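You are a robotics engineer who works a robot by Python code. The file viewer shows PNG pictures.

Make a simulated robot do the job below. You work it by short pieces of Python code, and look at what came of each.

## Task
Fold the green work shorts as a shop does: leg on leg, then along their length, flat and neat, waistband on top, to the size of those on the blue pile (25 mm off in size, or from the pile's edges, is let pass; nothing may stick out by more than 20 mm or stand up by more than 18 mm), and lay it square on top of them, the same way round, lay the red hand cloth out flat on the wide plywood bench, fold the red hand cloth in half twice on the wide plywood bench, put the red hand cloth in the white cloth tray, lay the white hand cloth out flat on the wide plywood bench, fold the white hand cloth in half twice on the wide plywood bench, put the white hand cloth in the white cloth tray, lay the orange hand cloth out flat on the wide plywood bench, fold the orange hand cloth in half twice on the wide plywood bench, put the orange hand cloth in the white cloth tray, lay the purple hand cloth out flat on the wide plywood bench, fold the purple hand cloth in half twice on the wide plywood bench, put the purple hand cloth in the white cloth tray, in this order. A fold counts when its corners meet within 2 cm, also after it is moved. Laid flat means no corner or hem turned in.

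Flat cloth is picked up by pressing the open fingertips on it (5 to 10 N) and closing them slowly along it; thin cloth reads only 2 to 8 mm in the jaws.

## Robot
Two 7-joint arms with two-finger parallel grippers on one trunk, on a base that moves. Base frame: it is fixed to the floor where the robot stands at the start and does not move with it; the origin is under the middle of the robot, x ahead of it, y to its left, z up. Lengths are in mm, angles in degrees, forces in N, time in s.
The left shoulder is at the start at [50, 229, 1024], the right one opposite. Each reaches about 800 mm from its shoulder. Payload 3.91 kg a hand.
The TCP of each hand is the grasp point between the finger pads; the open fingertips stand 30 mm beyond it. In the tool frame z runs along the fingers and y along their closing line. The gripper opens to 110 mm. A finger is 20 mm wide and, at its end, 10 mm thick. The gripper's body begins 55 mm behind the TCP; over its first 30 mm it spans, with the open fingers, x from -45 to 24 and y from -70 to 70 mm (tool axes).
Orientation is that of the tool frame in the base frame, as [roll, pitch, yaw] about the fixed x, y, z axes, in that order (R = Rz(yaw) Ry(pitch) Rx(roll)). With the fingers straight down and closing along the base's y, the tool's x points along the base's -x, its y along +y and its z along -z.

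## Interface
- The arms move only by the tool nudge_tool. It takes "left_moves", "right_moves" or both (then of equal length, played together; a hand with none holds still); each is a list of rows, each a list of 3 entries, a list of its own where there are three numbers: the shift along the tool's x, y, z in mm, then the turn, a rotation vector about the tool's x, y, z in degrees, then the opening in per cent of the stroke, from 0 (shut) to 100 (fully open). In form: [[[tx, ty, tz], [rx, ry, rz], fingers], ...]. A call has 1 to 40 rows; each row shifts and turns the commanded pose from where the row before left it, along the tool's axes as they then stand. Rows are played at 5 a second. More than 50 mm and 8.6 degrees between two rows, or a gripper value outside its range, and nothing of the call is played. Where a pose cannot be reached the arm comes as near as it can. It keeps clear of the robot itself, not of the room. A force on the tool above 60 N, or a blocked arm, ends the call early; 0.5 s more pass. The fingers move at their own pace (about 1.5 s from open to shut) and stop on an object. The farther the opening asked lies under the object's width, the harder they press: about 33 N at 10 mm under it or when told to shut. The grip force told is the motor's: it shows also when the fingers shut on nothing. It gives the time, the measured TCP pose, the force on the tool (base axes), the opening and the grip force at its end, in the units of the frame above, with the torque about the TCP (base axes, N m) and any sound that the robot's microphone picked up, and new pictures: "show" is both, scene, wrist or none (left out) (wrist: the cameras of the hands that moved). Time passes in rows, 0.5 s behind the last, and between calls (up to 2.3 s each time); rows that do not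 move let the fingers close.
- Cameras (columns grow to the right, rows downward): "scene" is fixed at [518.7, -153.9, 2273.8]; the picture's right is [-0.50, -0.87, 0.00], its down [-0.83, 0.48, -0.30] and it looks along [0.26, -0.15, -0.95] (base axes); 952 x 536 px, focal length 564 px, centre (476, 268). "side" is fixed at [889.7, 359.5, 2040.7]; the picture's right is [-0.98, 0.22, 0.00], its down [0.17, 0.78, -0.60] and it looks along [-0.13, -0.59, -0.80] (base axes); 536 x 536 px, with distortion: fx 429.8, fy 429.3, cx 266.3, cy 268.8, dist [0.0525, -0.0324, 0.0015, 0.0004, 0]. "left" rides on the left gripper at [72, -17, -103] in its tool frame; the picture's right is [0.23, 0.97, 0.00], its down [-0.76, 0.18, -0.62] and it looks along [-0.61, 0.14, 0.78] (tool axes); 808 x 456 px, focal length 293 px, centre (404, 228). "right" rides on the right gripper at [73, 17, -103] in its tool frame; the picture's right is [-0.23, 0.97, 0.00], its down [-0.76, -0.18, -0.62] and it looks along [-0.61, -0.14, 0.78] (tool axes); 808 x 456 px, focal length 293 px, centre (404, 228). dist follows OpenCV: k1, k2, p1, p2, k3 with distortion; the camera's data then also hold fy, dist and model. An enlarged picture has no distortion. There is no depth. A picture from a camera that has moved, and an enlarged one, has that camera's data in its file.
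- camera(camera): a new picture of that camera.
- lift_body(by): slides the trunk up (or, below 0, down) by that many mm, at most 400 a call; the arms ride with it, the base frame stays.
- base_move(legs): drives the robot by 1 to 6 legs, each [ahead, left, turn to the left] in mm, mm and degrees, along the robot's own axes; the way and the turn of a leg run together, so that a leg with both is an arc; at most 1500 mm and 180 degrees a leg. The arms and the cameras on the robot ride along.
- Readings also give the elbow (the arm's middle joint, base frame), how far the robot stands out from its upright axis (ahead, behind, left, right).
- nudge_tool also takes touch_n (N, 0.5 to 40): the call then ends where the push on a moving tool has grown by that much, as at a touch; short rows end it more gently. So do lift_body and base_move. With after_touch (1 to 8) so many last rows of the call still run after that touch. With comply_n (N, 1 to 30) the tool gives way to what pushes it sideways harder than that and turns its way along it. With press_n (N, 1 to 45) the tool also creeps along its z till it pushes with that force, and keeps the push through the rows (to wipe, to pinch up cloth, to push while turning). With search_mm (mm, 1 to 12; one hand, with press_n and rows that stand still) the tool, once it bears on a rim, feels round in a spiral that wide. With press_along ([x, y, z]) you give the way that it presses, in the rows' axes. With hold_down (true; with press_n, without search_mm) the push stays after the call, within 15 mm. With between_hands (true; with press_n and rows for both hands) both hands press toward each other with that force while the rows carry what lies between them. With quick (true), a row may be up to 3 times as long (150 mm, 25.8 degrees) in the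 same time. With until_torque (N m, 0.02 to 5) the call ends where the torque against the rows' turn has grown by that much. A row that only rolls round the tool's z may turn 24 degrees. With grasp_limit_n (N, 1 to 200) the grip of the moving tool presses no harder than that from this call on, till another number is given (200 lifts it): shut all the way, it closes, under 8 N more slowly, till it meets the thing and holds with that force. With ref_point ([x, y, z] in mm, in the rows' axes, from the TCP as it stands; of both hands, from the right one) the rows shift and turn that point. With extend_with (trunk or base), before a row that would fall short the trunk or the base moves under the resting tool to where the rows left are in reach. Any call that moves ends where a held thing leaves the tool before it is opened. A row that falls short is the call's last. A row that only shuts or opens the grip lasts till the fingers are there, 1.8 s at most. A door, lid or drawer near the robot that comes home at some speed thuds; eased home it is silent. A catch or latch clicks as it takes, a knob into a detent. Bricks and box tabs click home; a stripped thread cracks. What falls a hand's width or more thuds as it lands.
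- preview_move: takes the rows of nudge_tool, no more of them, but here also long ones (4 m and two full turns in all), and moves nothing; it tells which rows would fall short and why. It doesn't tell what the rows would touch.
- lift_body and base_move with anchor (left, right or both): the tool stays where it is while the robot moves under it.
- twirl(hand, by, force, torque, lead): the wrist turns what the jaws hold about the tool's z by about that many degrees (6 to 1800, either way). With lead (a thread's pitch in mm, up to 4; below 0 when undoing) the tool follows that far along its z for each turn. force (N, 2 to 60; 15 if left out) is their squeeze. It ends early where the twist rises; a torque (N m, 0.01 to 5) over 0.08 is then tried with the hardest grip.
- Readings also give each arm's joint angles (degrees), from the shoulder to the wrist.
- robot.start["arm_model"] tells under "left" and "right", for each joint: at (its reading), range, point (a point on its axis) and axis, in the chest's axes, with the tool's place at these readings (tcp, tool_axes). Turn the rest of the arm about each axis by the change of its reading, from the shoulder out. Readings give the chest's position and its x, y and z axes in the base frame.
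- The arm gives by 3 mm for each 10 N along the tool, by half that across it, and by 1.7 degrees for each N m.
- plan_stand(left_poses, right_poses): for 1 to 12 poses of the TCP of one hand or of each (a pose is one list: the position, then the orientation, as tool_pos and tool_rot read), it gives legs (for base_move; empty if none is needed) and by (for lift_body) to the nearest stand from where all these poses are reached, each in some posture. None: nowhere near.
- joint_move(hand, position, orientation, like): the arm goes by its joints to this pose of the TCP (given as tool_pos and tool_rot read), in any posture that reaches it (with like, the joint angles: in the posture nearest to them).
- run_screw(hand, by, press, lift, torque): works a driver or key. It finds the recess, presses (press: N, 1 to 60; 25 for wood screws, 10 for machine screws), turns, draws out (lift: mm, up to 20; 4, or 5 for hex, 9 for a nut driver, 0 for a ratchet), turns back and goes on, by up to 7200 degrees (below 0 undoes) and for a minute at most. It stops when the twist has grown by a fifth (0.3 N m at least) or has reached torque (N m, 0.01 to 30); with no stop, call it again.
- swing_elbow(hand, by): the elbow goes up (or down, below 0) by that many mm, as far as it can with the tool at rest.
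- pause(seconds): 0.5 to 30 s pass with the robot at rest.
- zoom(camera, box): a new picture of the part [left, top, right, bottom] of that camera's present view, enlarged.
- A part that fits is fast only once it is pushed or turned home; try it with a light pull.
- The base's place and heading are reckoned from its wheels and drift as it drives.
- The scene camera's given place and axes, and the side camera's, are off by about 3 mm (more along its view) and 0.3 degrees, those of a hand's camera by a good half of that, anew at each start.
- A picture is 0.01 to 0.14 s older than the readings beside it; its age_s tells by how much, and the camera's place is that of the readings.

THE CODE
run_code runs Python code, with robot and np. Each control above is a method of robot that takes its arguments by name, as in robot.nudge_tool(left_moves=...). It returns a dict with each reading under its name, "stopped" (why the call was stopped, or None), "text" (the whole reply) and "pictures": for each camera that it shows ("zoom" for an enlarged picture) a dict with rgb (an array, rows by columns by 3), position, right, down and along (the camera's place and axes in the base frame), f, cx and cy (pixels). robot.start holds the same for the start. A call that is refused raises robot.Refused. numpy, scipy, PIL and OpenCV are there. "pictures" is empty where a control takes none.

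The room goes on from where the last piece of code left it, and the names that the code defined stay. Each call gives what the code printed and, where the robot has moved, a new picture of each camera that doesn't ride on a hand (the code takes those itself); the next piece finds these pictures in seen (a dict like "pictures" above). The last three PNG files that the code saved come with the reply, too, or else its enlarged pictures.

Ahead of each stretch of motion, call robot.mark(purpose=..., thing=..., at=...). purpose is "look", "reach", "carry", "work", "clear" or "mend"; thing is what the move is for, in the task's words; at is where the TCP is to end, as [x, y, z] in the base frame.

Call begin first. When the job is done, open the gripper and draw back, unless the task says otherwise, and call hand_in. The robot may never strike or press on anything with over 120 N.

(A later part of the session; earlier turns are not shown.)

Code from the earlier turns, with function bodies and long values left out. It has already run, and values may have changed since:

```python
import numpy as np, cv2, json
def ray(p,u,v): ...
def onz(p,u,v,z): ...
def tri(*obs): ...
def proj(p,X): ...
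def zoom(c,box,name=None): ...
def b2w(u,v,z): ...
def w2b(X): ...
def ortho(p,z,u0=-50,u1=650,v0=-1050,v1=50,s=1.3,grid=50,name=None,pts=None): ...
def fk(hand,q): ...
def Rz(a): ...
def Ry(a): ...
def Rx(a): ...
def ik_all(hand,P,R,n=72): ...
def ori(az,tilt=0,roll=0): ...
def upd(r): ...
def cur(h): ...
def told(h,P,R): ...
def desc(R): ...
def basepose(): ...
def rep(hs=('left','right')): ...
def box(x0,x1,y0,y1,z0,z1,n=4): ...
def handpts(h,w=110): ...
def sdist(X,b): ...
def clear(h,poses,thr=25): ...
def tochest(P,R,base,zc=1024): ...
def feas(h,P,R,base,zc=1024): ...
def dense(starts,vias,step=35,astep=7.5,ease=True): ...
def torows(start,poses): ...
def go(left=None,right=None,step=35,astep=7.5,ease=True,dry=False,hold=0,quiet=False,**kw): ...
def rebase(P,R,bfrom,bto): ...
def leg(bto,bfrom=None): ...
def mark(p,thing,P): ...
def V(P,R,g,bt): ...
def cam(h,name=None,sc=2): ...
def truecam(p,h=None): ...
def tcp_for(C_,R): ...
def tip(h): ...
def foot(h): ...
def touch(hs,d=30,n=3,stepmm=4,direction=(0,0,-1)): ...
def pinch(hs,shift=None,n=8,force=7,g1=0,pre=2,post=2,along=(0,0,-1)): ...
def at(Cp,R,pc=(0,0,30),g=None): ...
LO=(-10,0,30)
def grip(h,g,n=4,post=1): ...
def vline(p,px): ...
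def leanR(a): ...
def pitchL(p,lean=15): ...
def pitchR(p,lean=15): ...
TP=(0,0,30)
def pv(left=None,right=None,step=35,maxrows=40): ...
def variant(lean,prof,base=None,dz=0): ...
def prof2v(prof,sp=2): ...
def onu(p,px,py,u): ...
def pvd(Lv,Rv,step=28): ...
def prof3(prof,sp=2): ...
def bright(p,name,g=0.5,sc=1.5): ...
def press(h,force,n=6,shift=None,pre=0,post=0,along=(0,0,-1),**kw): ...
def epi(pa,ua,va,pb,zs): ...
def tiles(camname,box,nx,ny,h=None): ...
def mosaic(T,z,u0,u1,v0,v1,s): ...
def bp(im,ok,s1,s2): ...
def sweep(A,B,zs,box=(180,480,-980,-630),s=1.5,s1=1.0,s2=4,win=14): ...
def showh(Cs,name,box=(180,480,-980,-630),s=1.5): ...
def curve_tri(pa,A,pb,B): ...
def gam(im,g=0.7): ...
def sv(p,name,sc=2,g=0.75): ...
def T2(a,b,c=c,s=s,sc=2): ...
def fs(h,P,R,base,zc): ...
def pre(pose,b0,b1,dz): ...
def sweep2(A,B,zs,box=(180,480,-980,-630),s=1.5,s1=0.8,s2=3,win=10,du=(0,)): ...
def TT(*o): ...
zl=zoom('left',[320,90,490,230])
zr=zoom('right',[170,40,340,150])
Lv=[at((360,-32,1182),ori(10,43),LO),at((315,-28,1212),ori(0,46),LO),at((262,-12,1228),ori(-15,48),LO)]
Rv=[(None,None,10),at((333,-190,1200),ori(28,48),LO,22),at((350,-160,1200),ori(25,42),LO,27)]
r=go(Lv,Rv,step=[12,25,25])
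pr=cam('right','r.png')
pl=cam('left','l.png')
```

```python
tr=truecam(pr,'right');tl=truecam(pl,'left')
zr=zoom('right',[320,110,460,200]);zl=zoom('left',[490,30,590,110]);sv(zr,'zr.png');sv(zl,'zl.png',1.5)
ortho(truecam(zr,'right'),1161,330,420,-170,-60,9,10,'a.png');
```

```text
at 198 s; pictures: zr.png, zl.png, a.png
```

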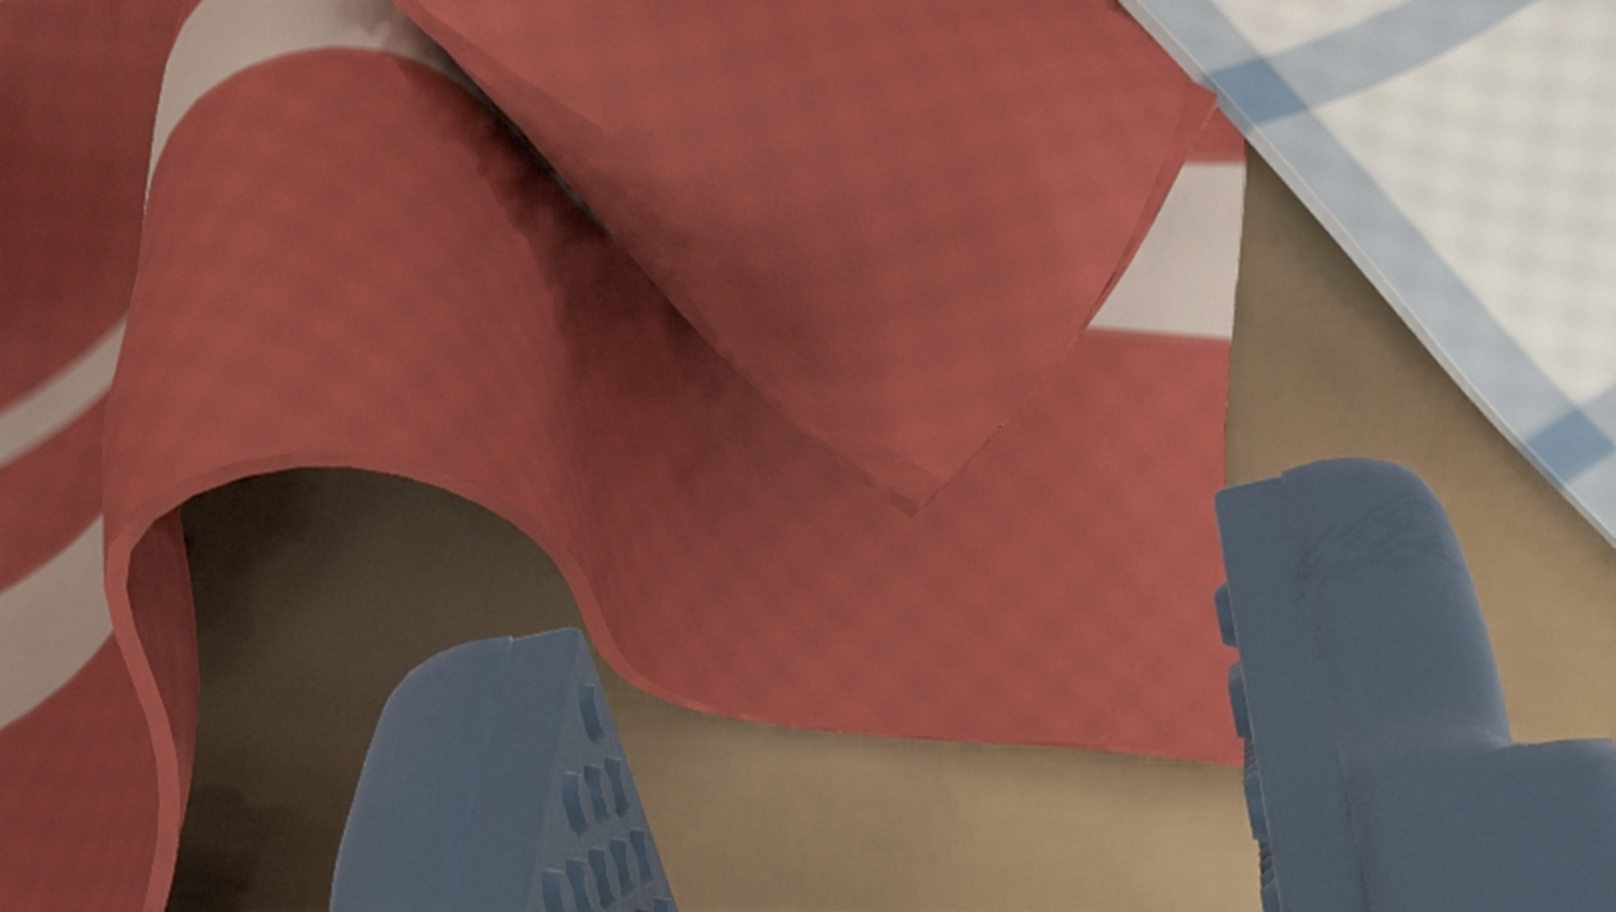

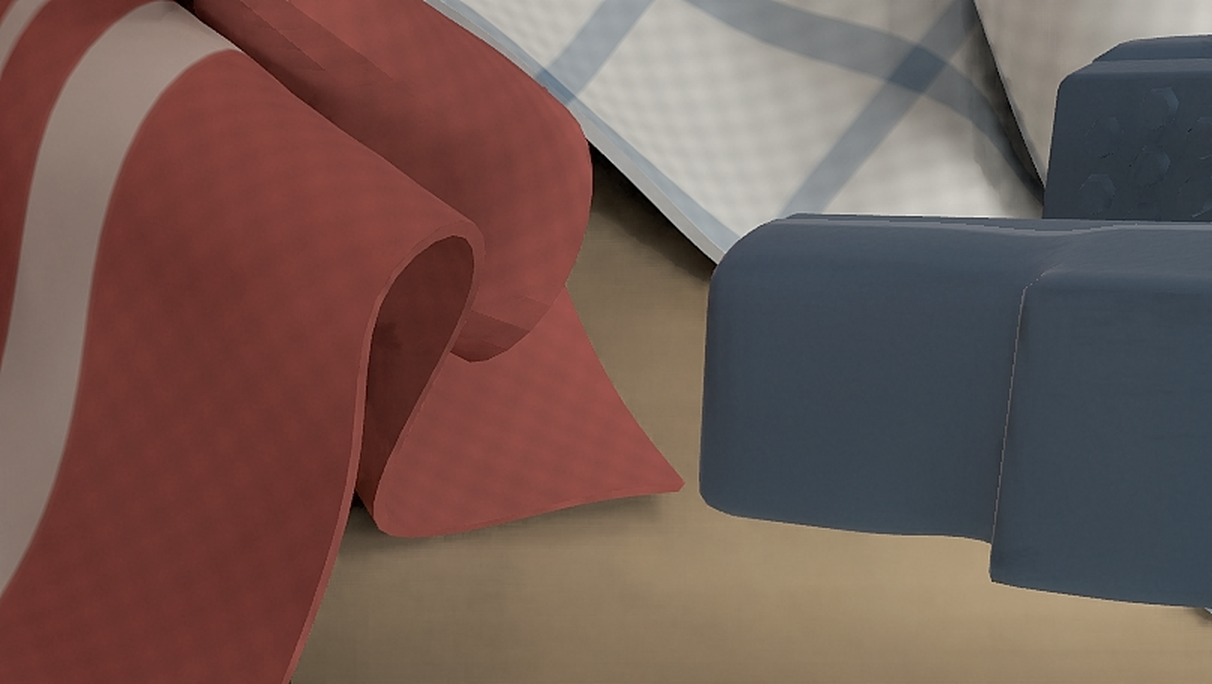

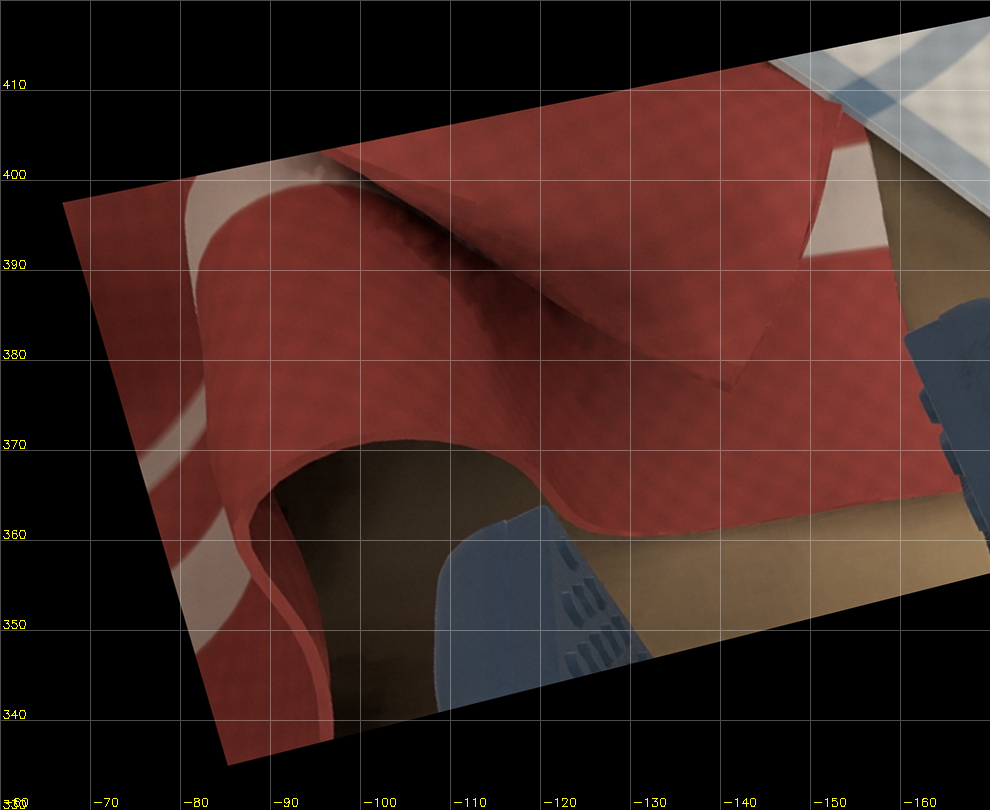

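```python
Rv=[at((352,-153,1176),ori(18,42),LO,27),at((361,-151,1166.5),ori(15,42),LO,27),at((377,-147,1164.5),ori(15,42),LO,27)]
D=go(right=Rv,step=[18,10,10],dry=True)
mark('reach','red hand cloth',Rv[-1][0])
r=go(right=Rv,step=[18,10,10])
zr=zoom('right',[320,90,490,230]);sv(zr,'zr.png');zl=zoom('left',[490,20,620,110]);sv(zl,'zl.png',1.5)
```

```text
rows 6 {'right': {('fing', 'lip'): (13, 1), ('fing', 'shelf'): (10, 5)}}
every row is in reach
{"right joints allow a turn about the tool's z of": [130.0, -220.0]}
t 199.7 stopped None base [-270.4 -228.9    0.6] chest z 1200.7
  right [ 365.3 -150.  1194.2] [15.  41.8 -0.1] w 30.0 gf 0.0 F [-0.4  0.1  0.2] q [ 104.   -3.  -85.   55. -111.   72.   47.] elb [  79. -418. 1275.]
at 200 s; pictures: scene, side, zr.png, zl.png
```

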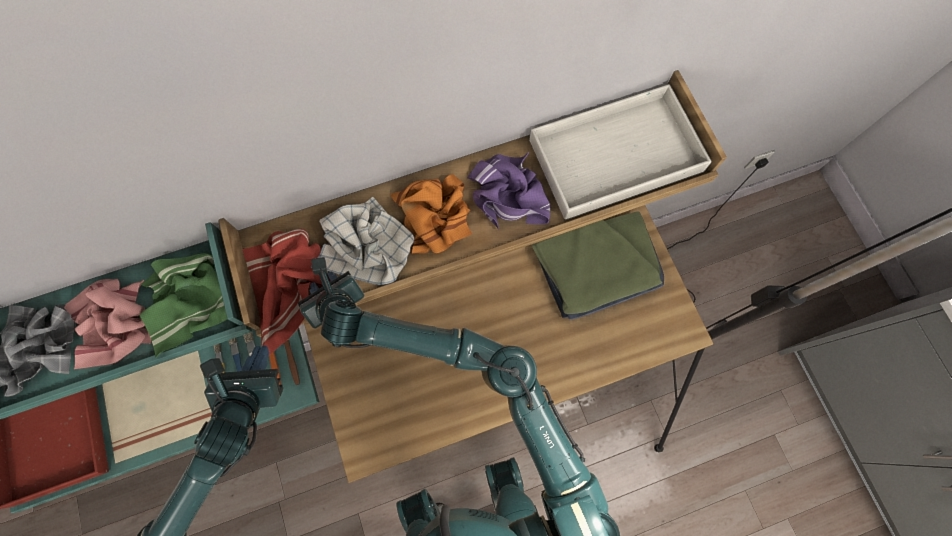

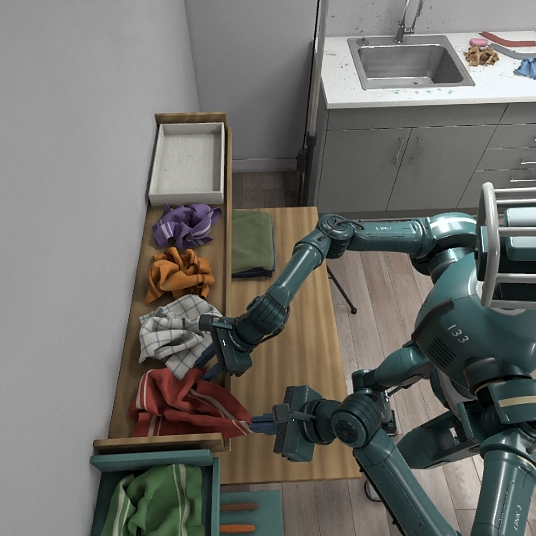

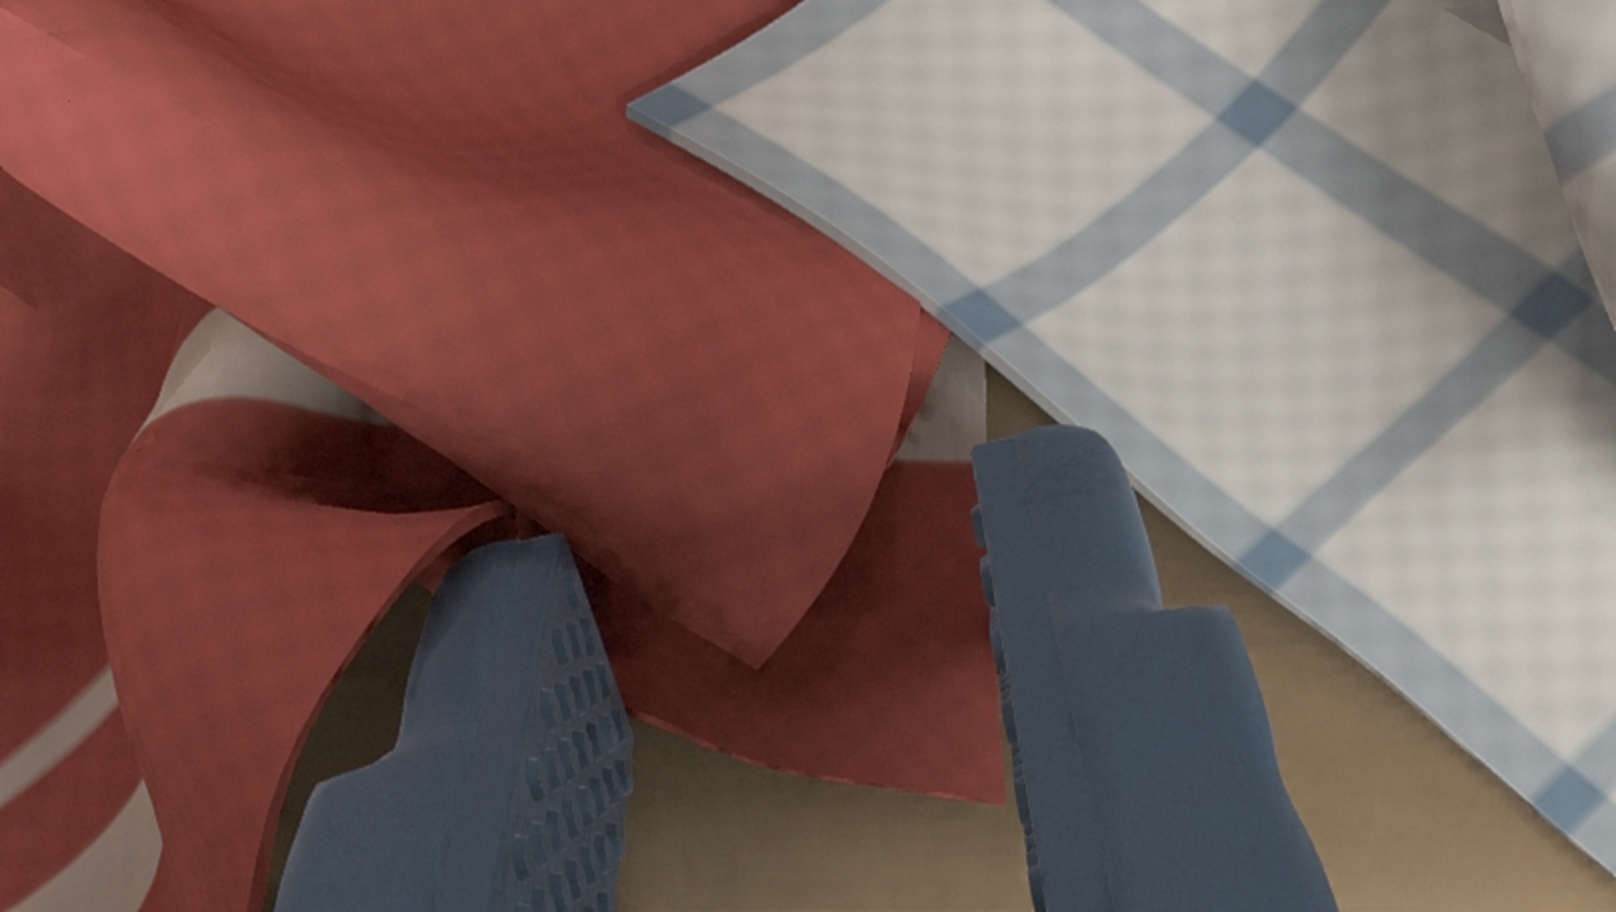

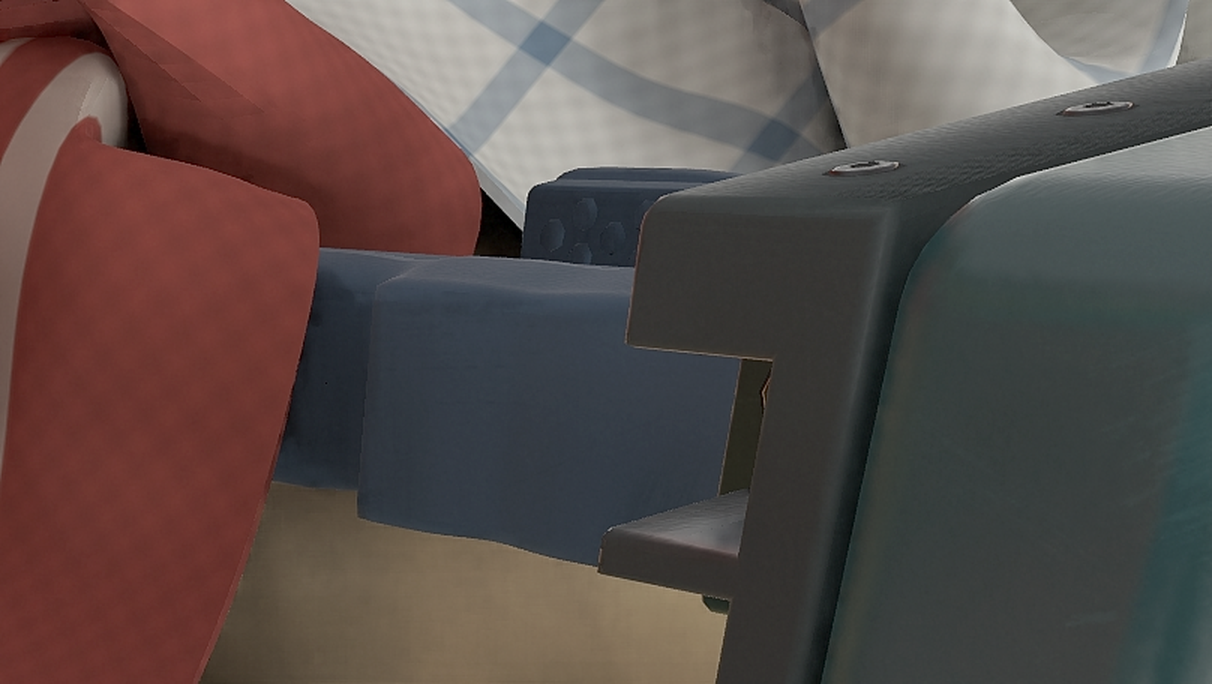

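```python
Rv=[at((352,-153,1182),ori(17,43),LO,30),at((290,-230,1215),ori(30,55),LO,40),at((215,-320,1190),ori(50,66),TP,50),at((190,-350,1150),ori(60,72),TP,50)]
Lv=[(None,None,None),at((225,-25,1255),ori(-17,48),LO),at((150,-50,1300),ori(-22,48),LO),at((95,-70,1310),ori(-28,48),LO)]
D=go(Lv,Rv,step=[15,35,35,30],dry=True)
```

```text
rows 13 {'left': {}, 'right': {('fing', 'shelf'): (13, 0), ('fing', 'lip'): (16, 2)}}
every row is in reach
at 200 s; pictures: scene, side
```

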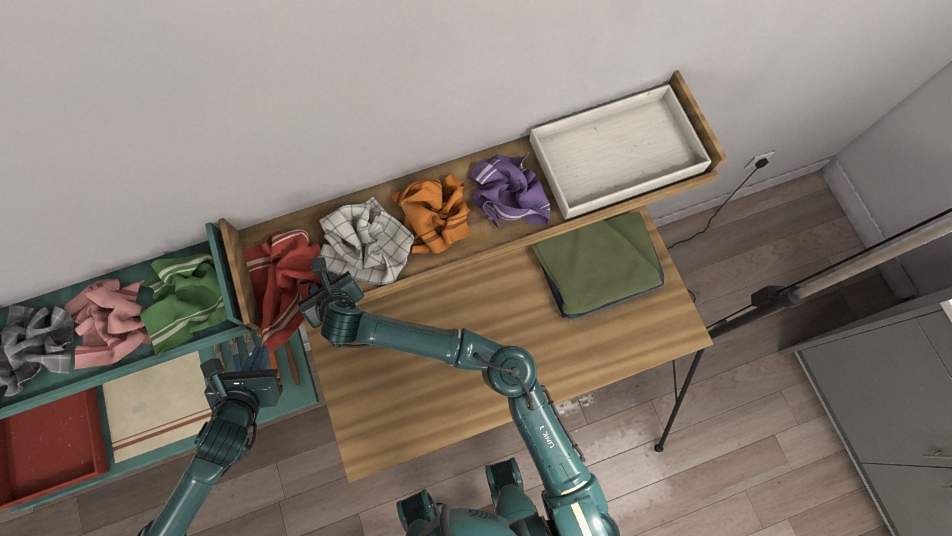

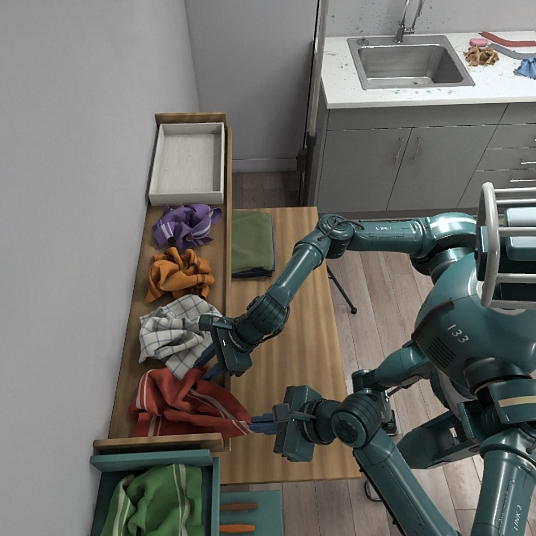

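```python
mark('carry','red hand cloth',Lv[-1][0])
r=go(Lv,Rv,step=[15,35,35,30])
pr=cam('right','r.png');pl=cam('left','l.png')
```

```text
{"left joints allow a turn about the tool's z of": [210.0, -130.0], "right joints allow a turn about the tool's z of": [270.0, -160.0]}
t 202.7 stopped None base [-270.3 -228.8    0.6] chest z 1200.8
  left [  81.3  -62.8 1336.8] [-27.6  47.9   0.5] w 1.9 gf 32.9 F [-0.8 -0.3 -2.1] q [122.  61. -63. 124. -76.  88.  44.] elb [ -88.  263. 1297.]
  right [ 175.1 -374.5 1157.6] [59.7 72.4 -0. ] w 55.0 gf 0.0 F [-0.2  0.5  0.5] q [ 80.  73. -76. 126. -74.  24. -16.] elb [-112. -748. 1187.]
at 204 s; pictures: scene, side, r.png, l.png
```

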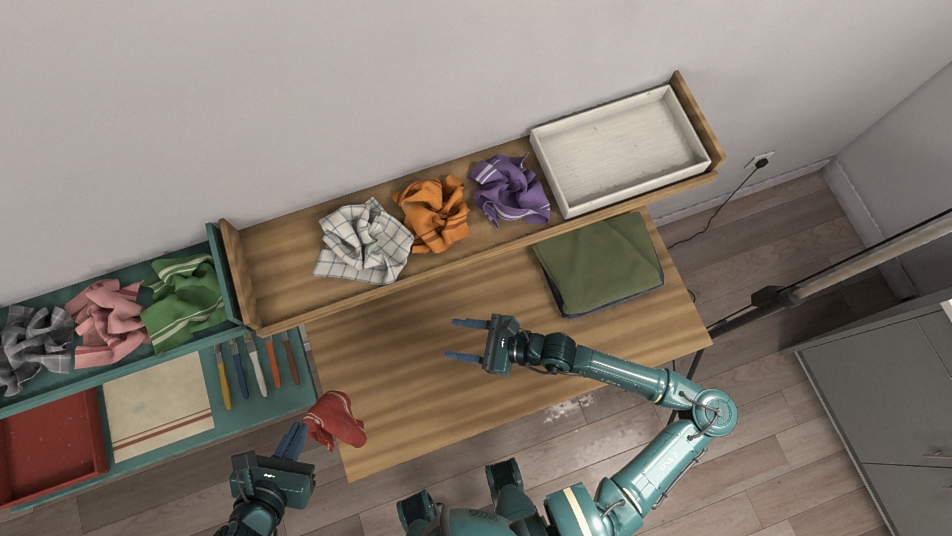

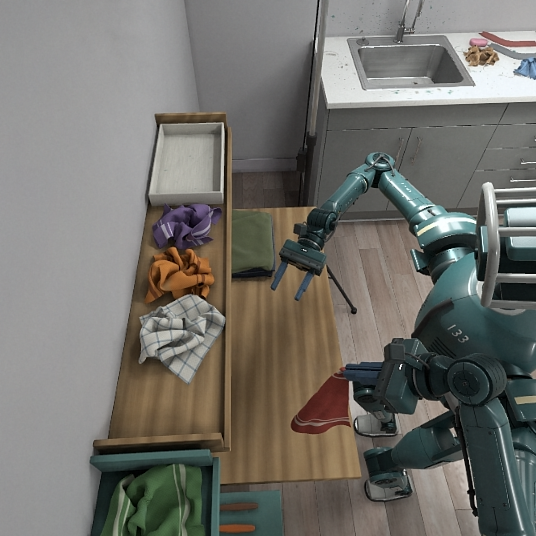

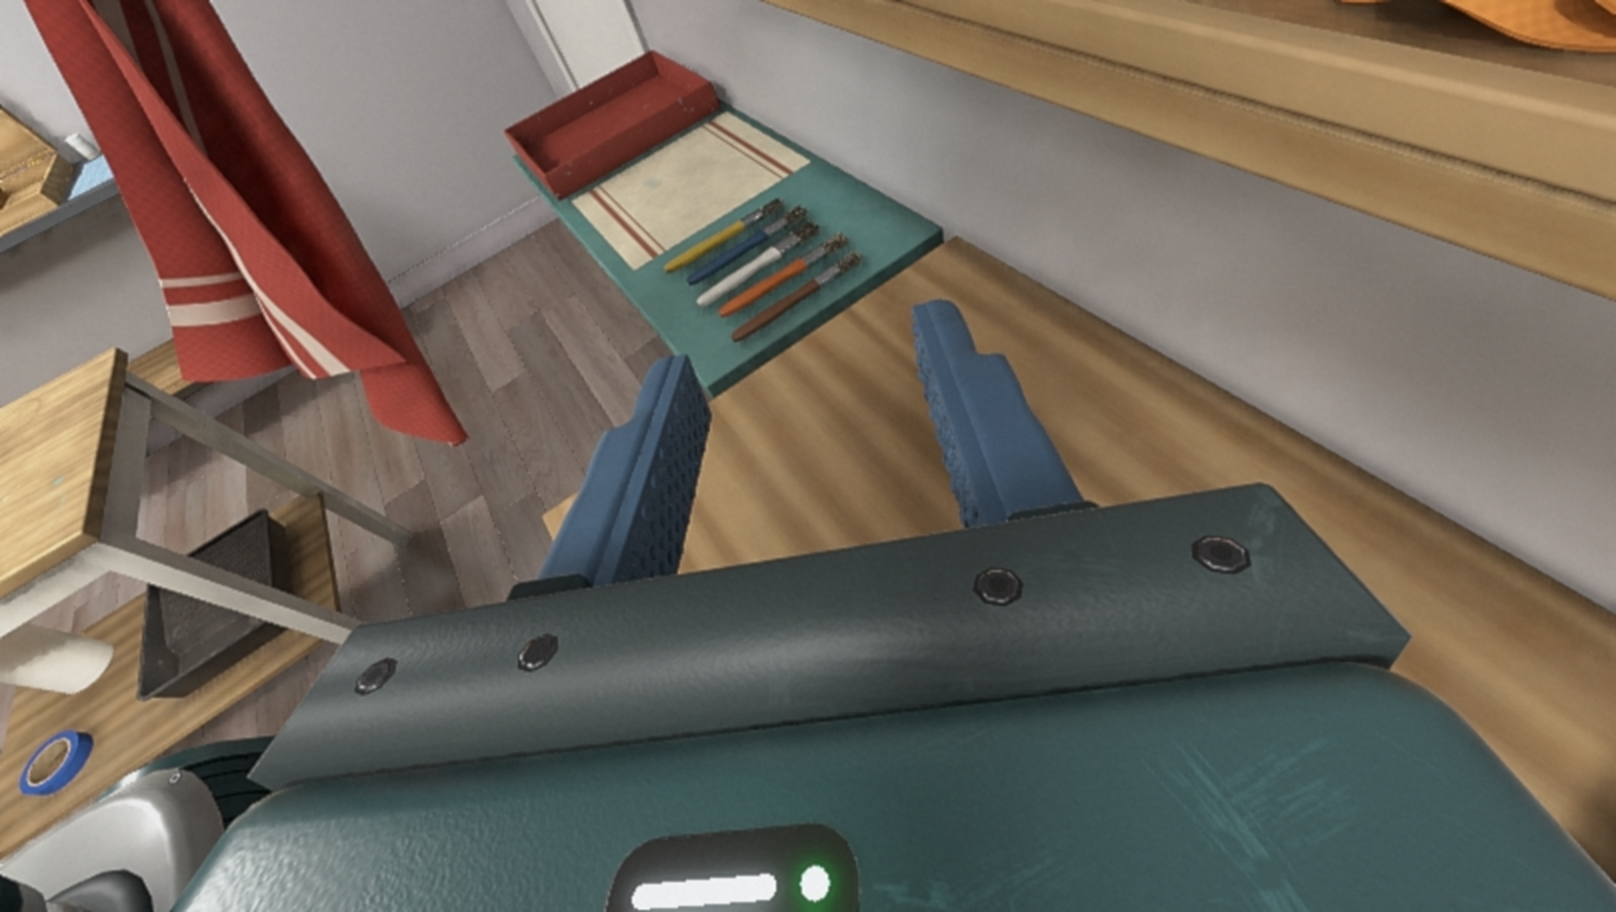

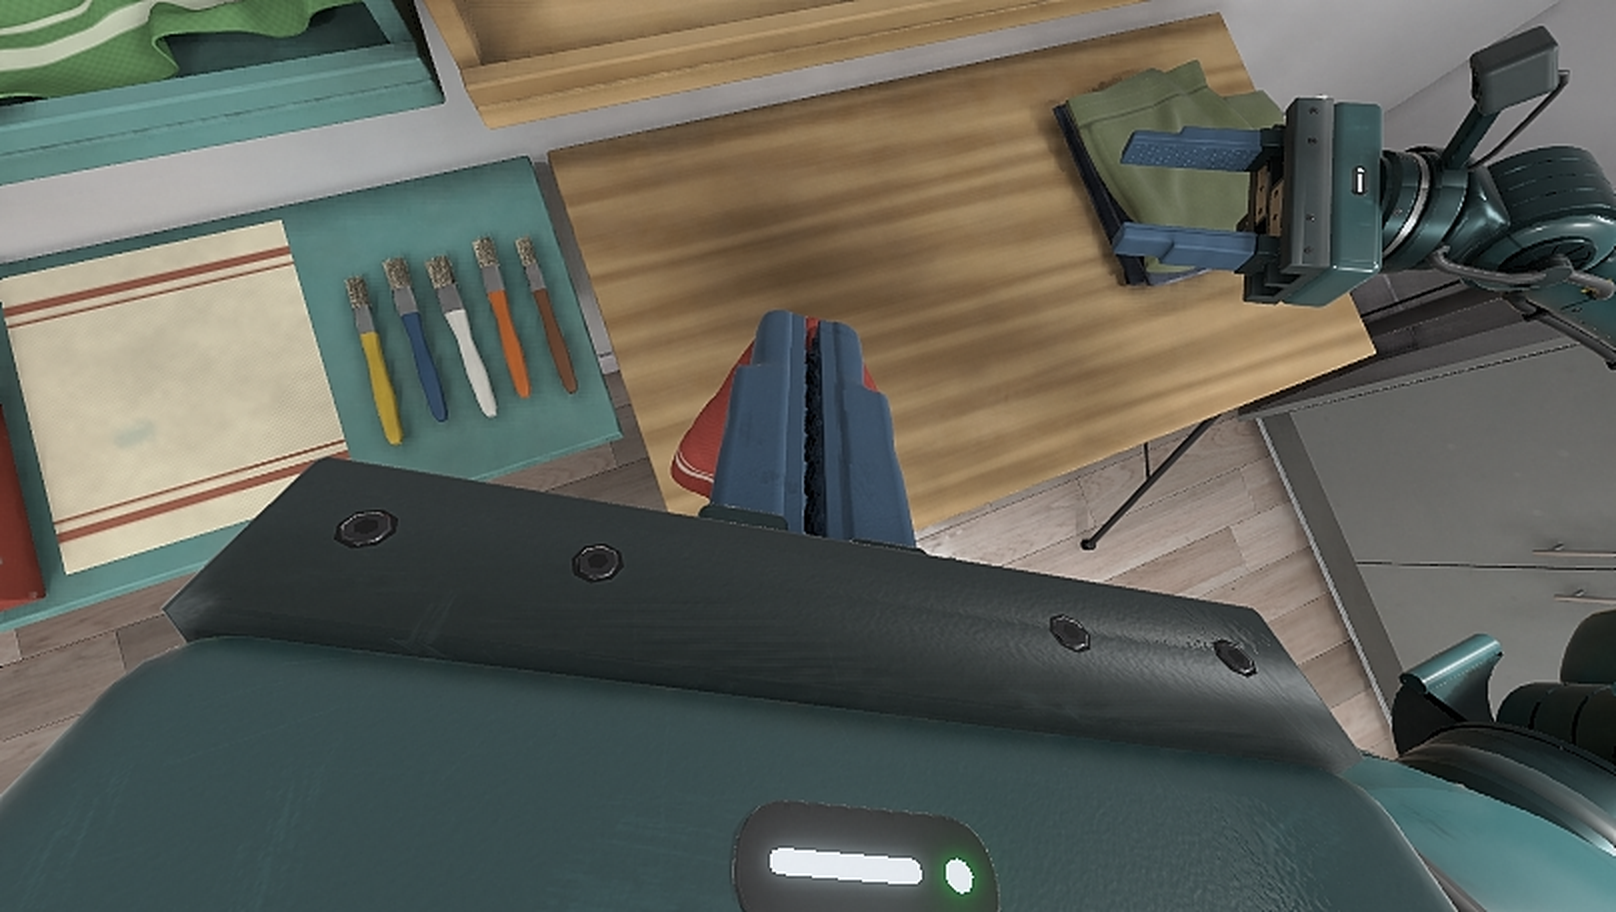

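```python
zr=zoom('right',[50,100,260,230]);zc=zoom('scene',[285,380,385,460]);zs_=zoom('side',[280,365,360,445])
sv(zr,'zr.png');sv(zc,'zc.png',1.5);sv(zs_,'zs.png')
```

```text
at 208 s; pictures: zr.png, zc.png, zs.png
```

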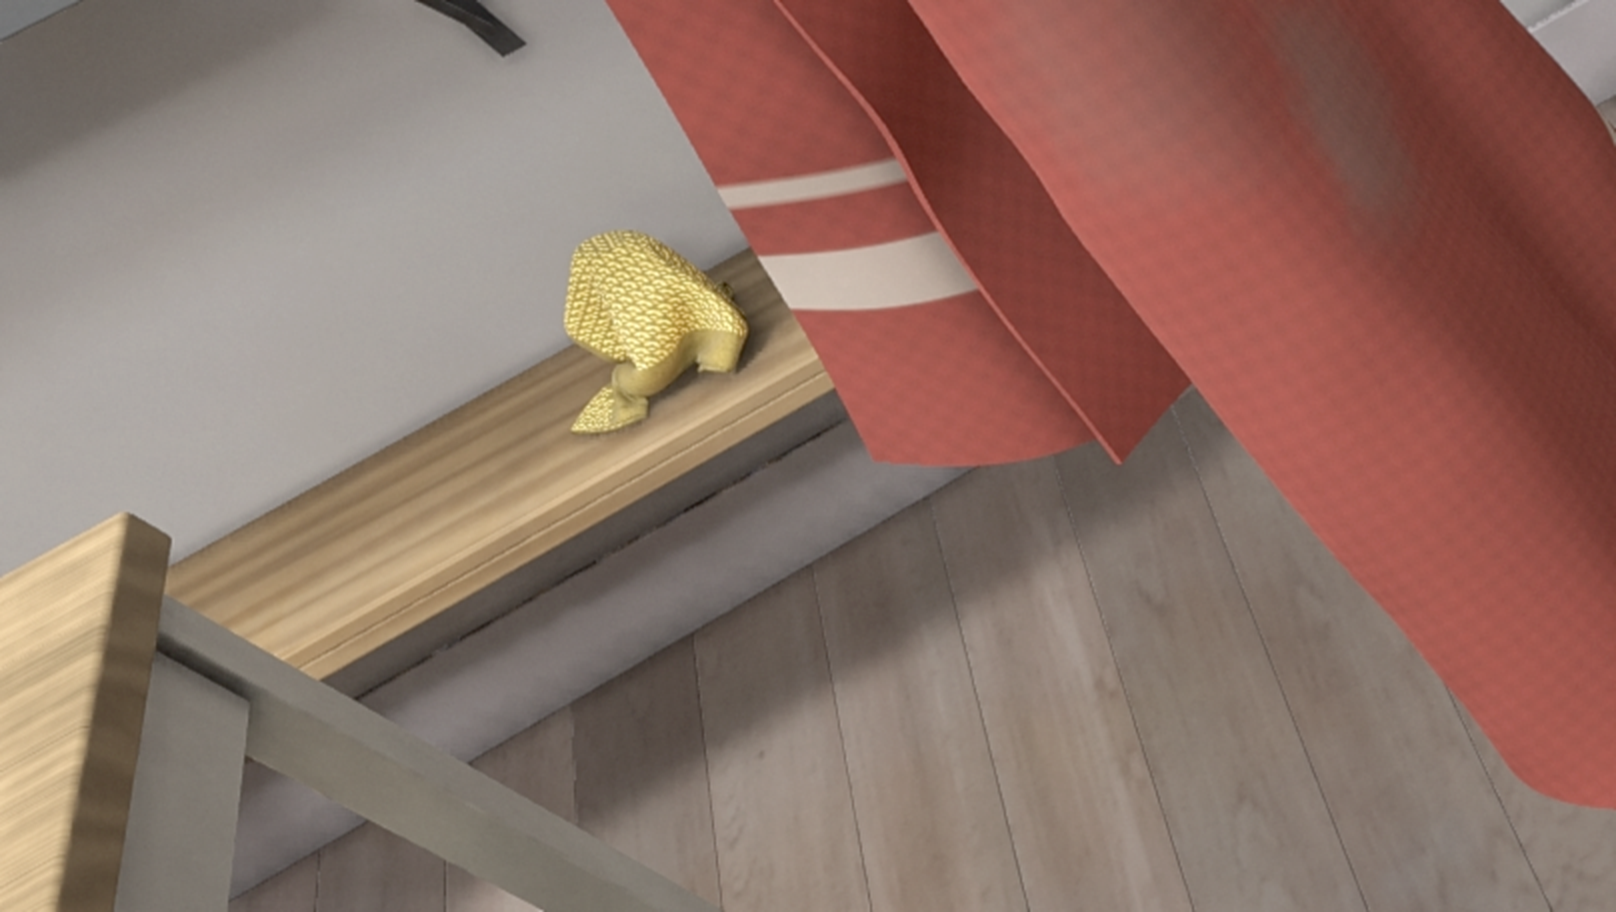

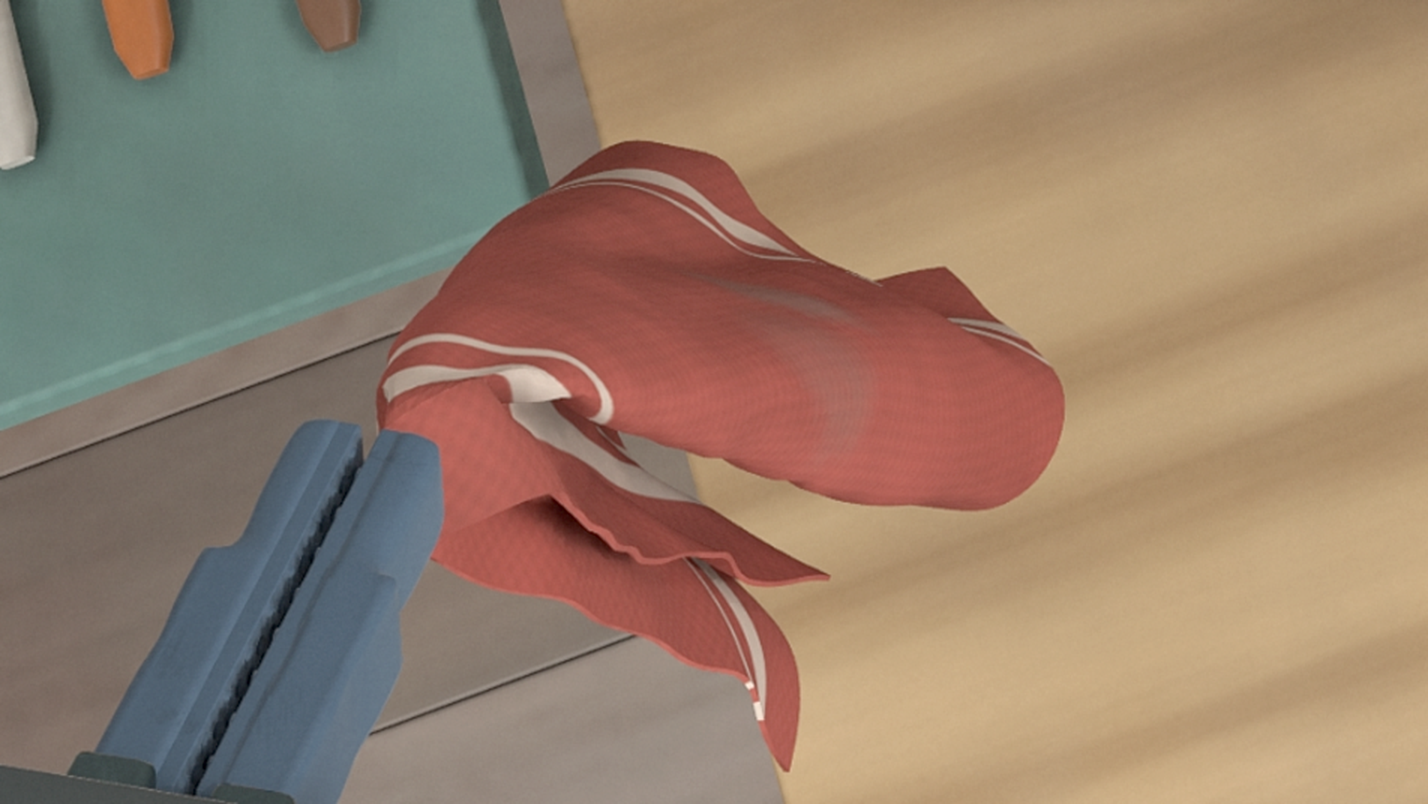

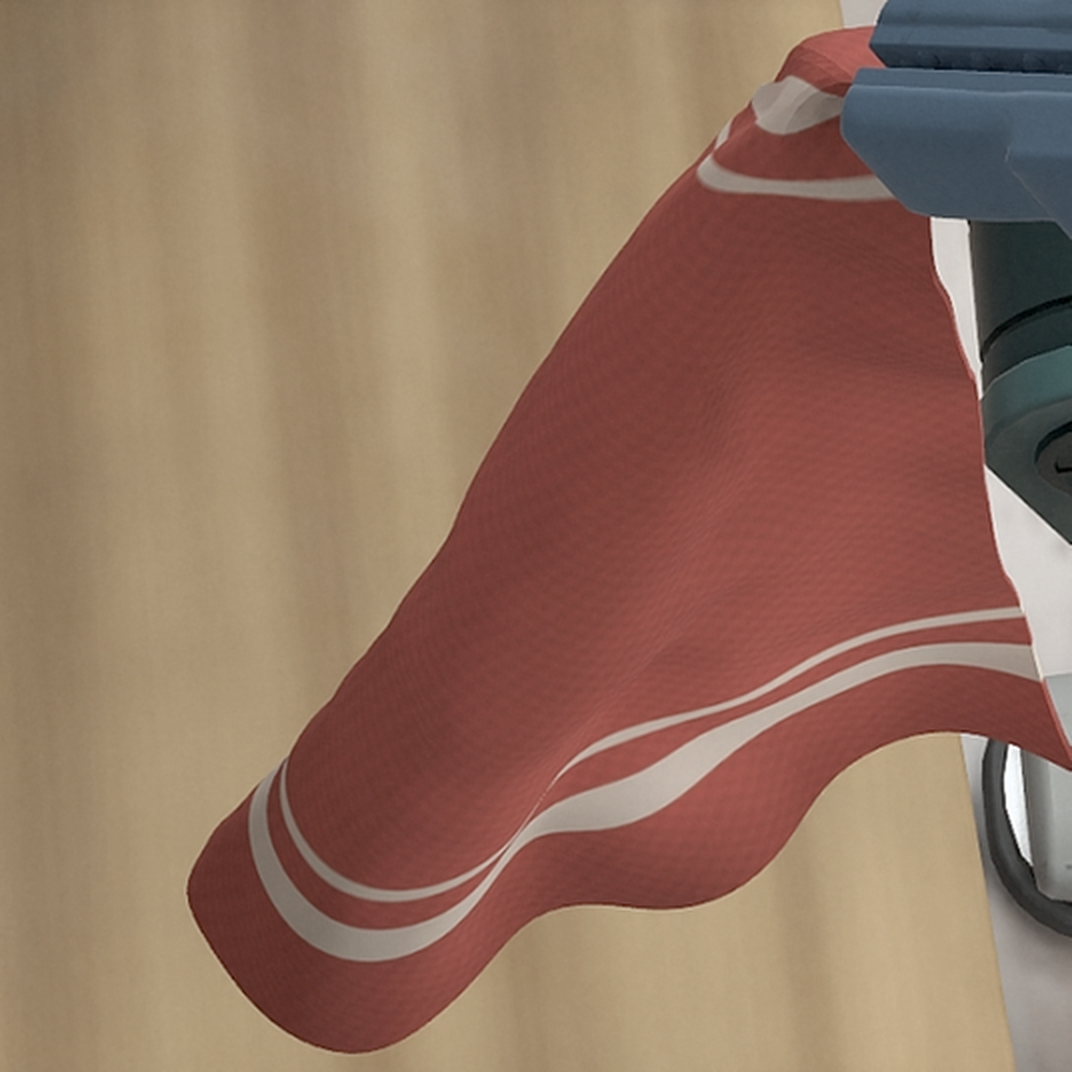

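```python
pr=cam('right','r.png');zc=zoom('scene',[285,380,385,460]);pr2=cam('right')
print(np.abs(pr['rgb'].astype(int)-pr2['rgb']).max(2).__gt__(40).sum())
sv(zc,'zc.png',1.5)
```

```text
357
at 212 s; pictures: r.png, zc.png
```

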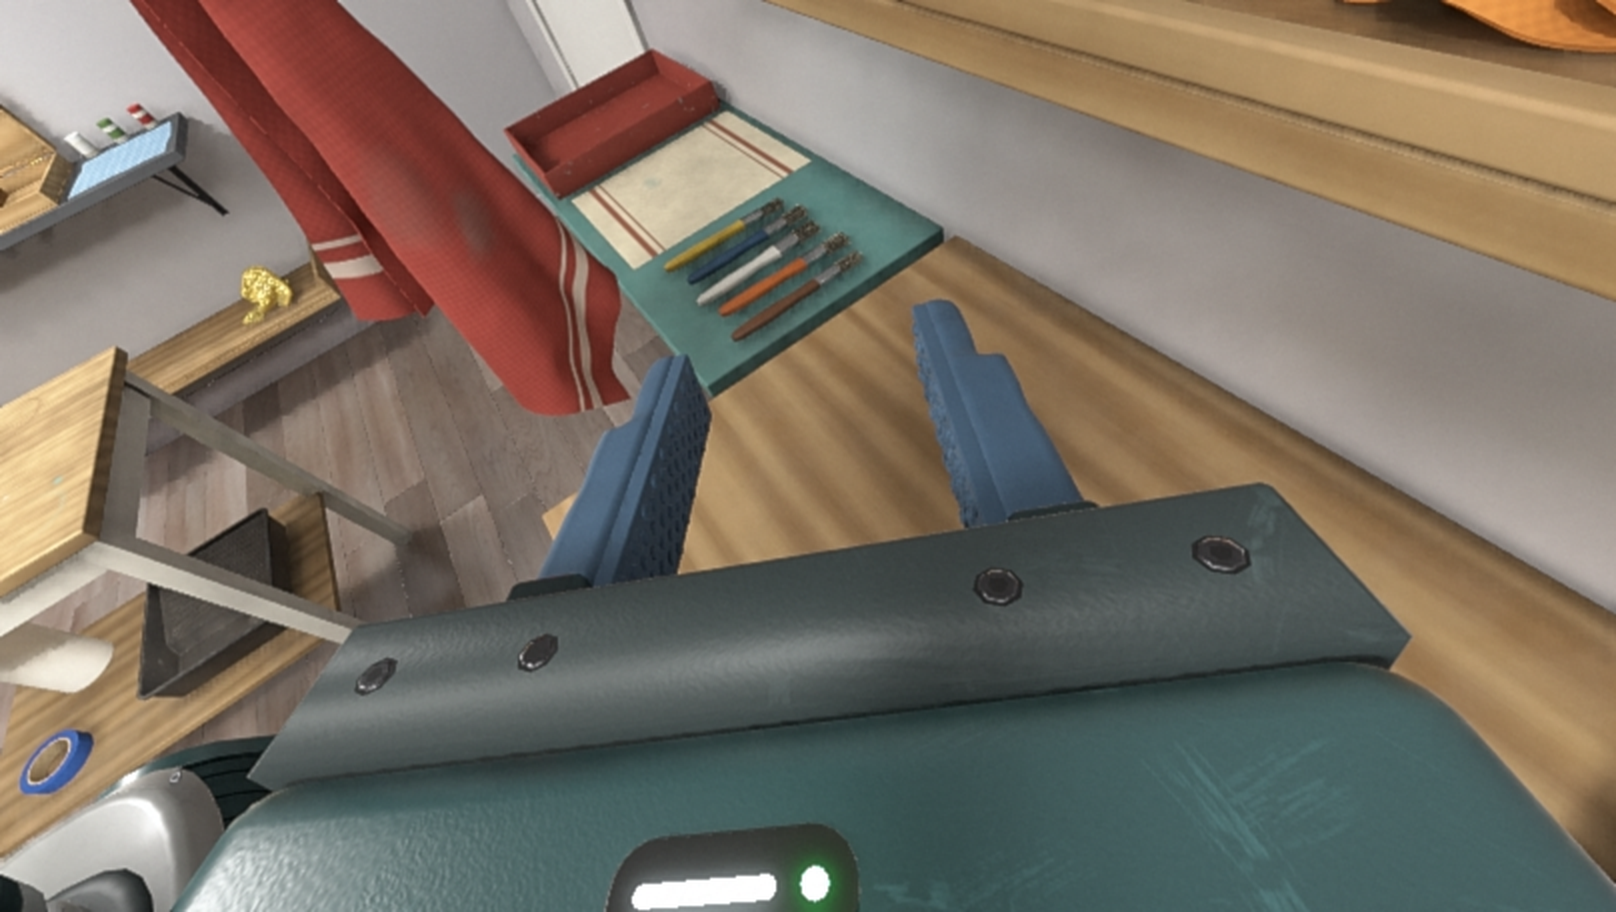

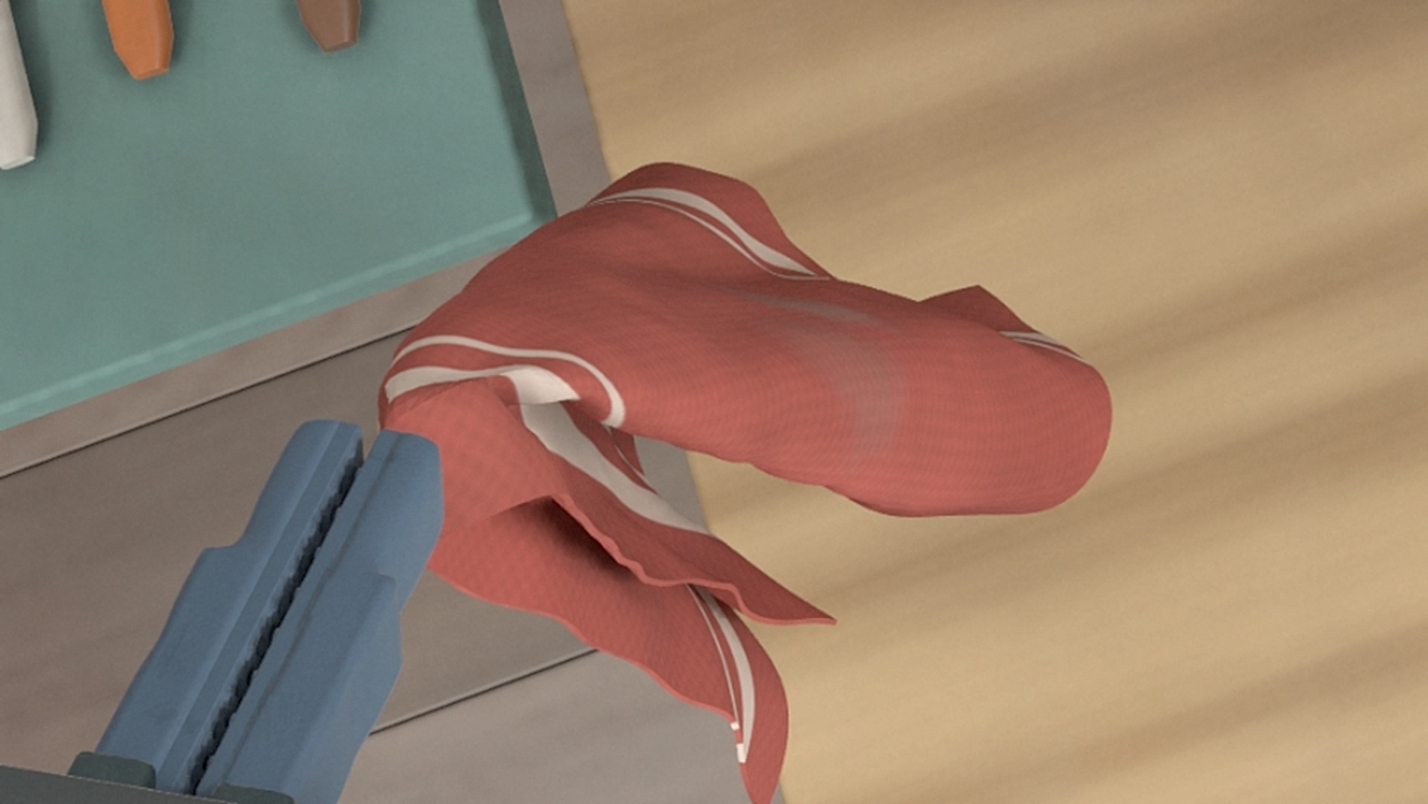

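```python
def redmask(im):
    im=im.astype(int);return (im[...,0]>im[...,1]*1.5)&(im[...,0]>im[...,2]*1.5)
prev=None
for i in range(14):
    zc=zoom('scene',[285,385,385,465]);m=redmask(zc['rgb']);c_=np.array(np.nonzero(m)).mean(1)
    print(c_.round(1),end=' ')
    if prev is not None and np.abs(c_-prev).max()<0.15: break
    prev=c_
zr=zoom('right',[110,70,270,190]);sv(zr,'zr.png');sv(zc,'zc.png',1.5)
```

```text
[250.3 471.8] [250.3 471.7]
at 213 s; pictures: zr.png, zc.png
```

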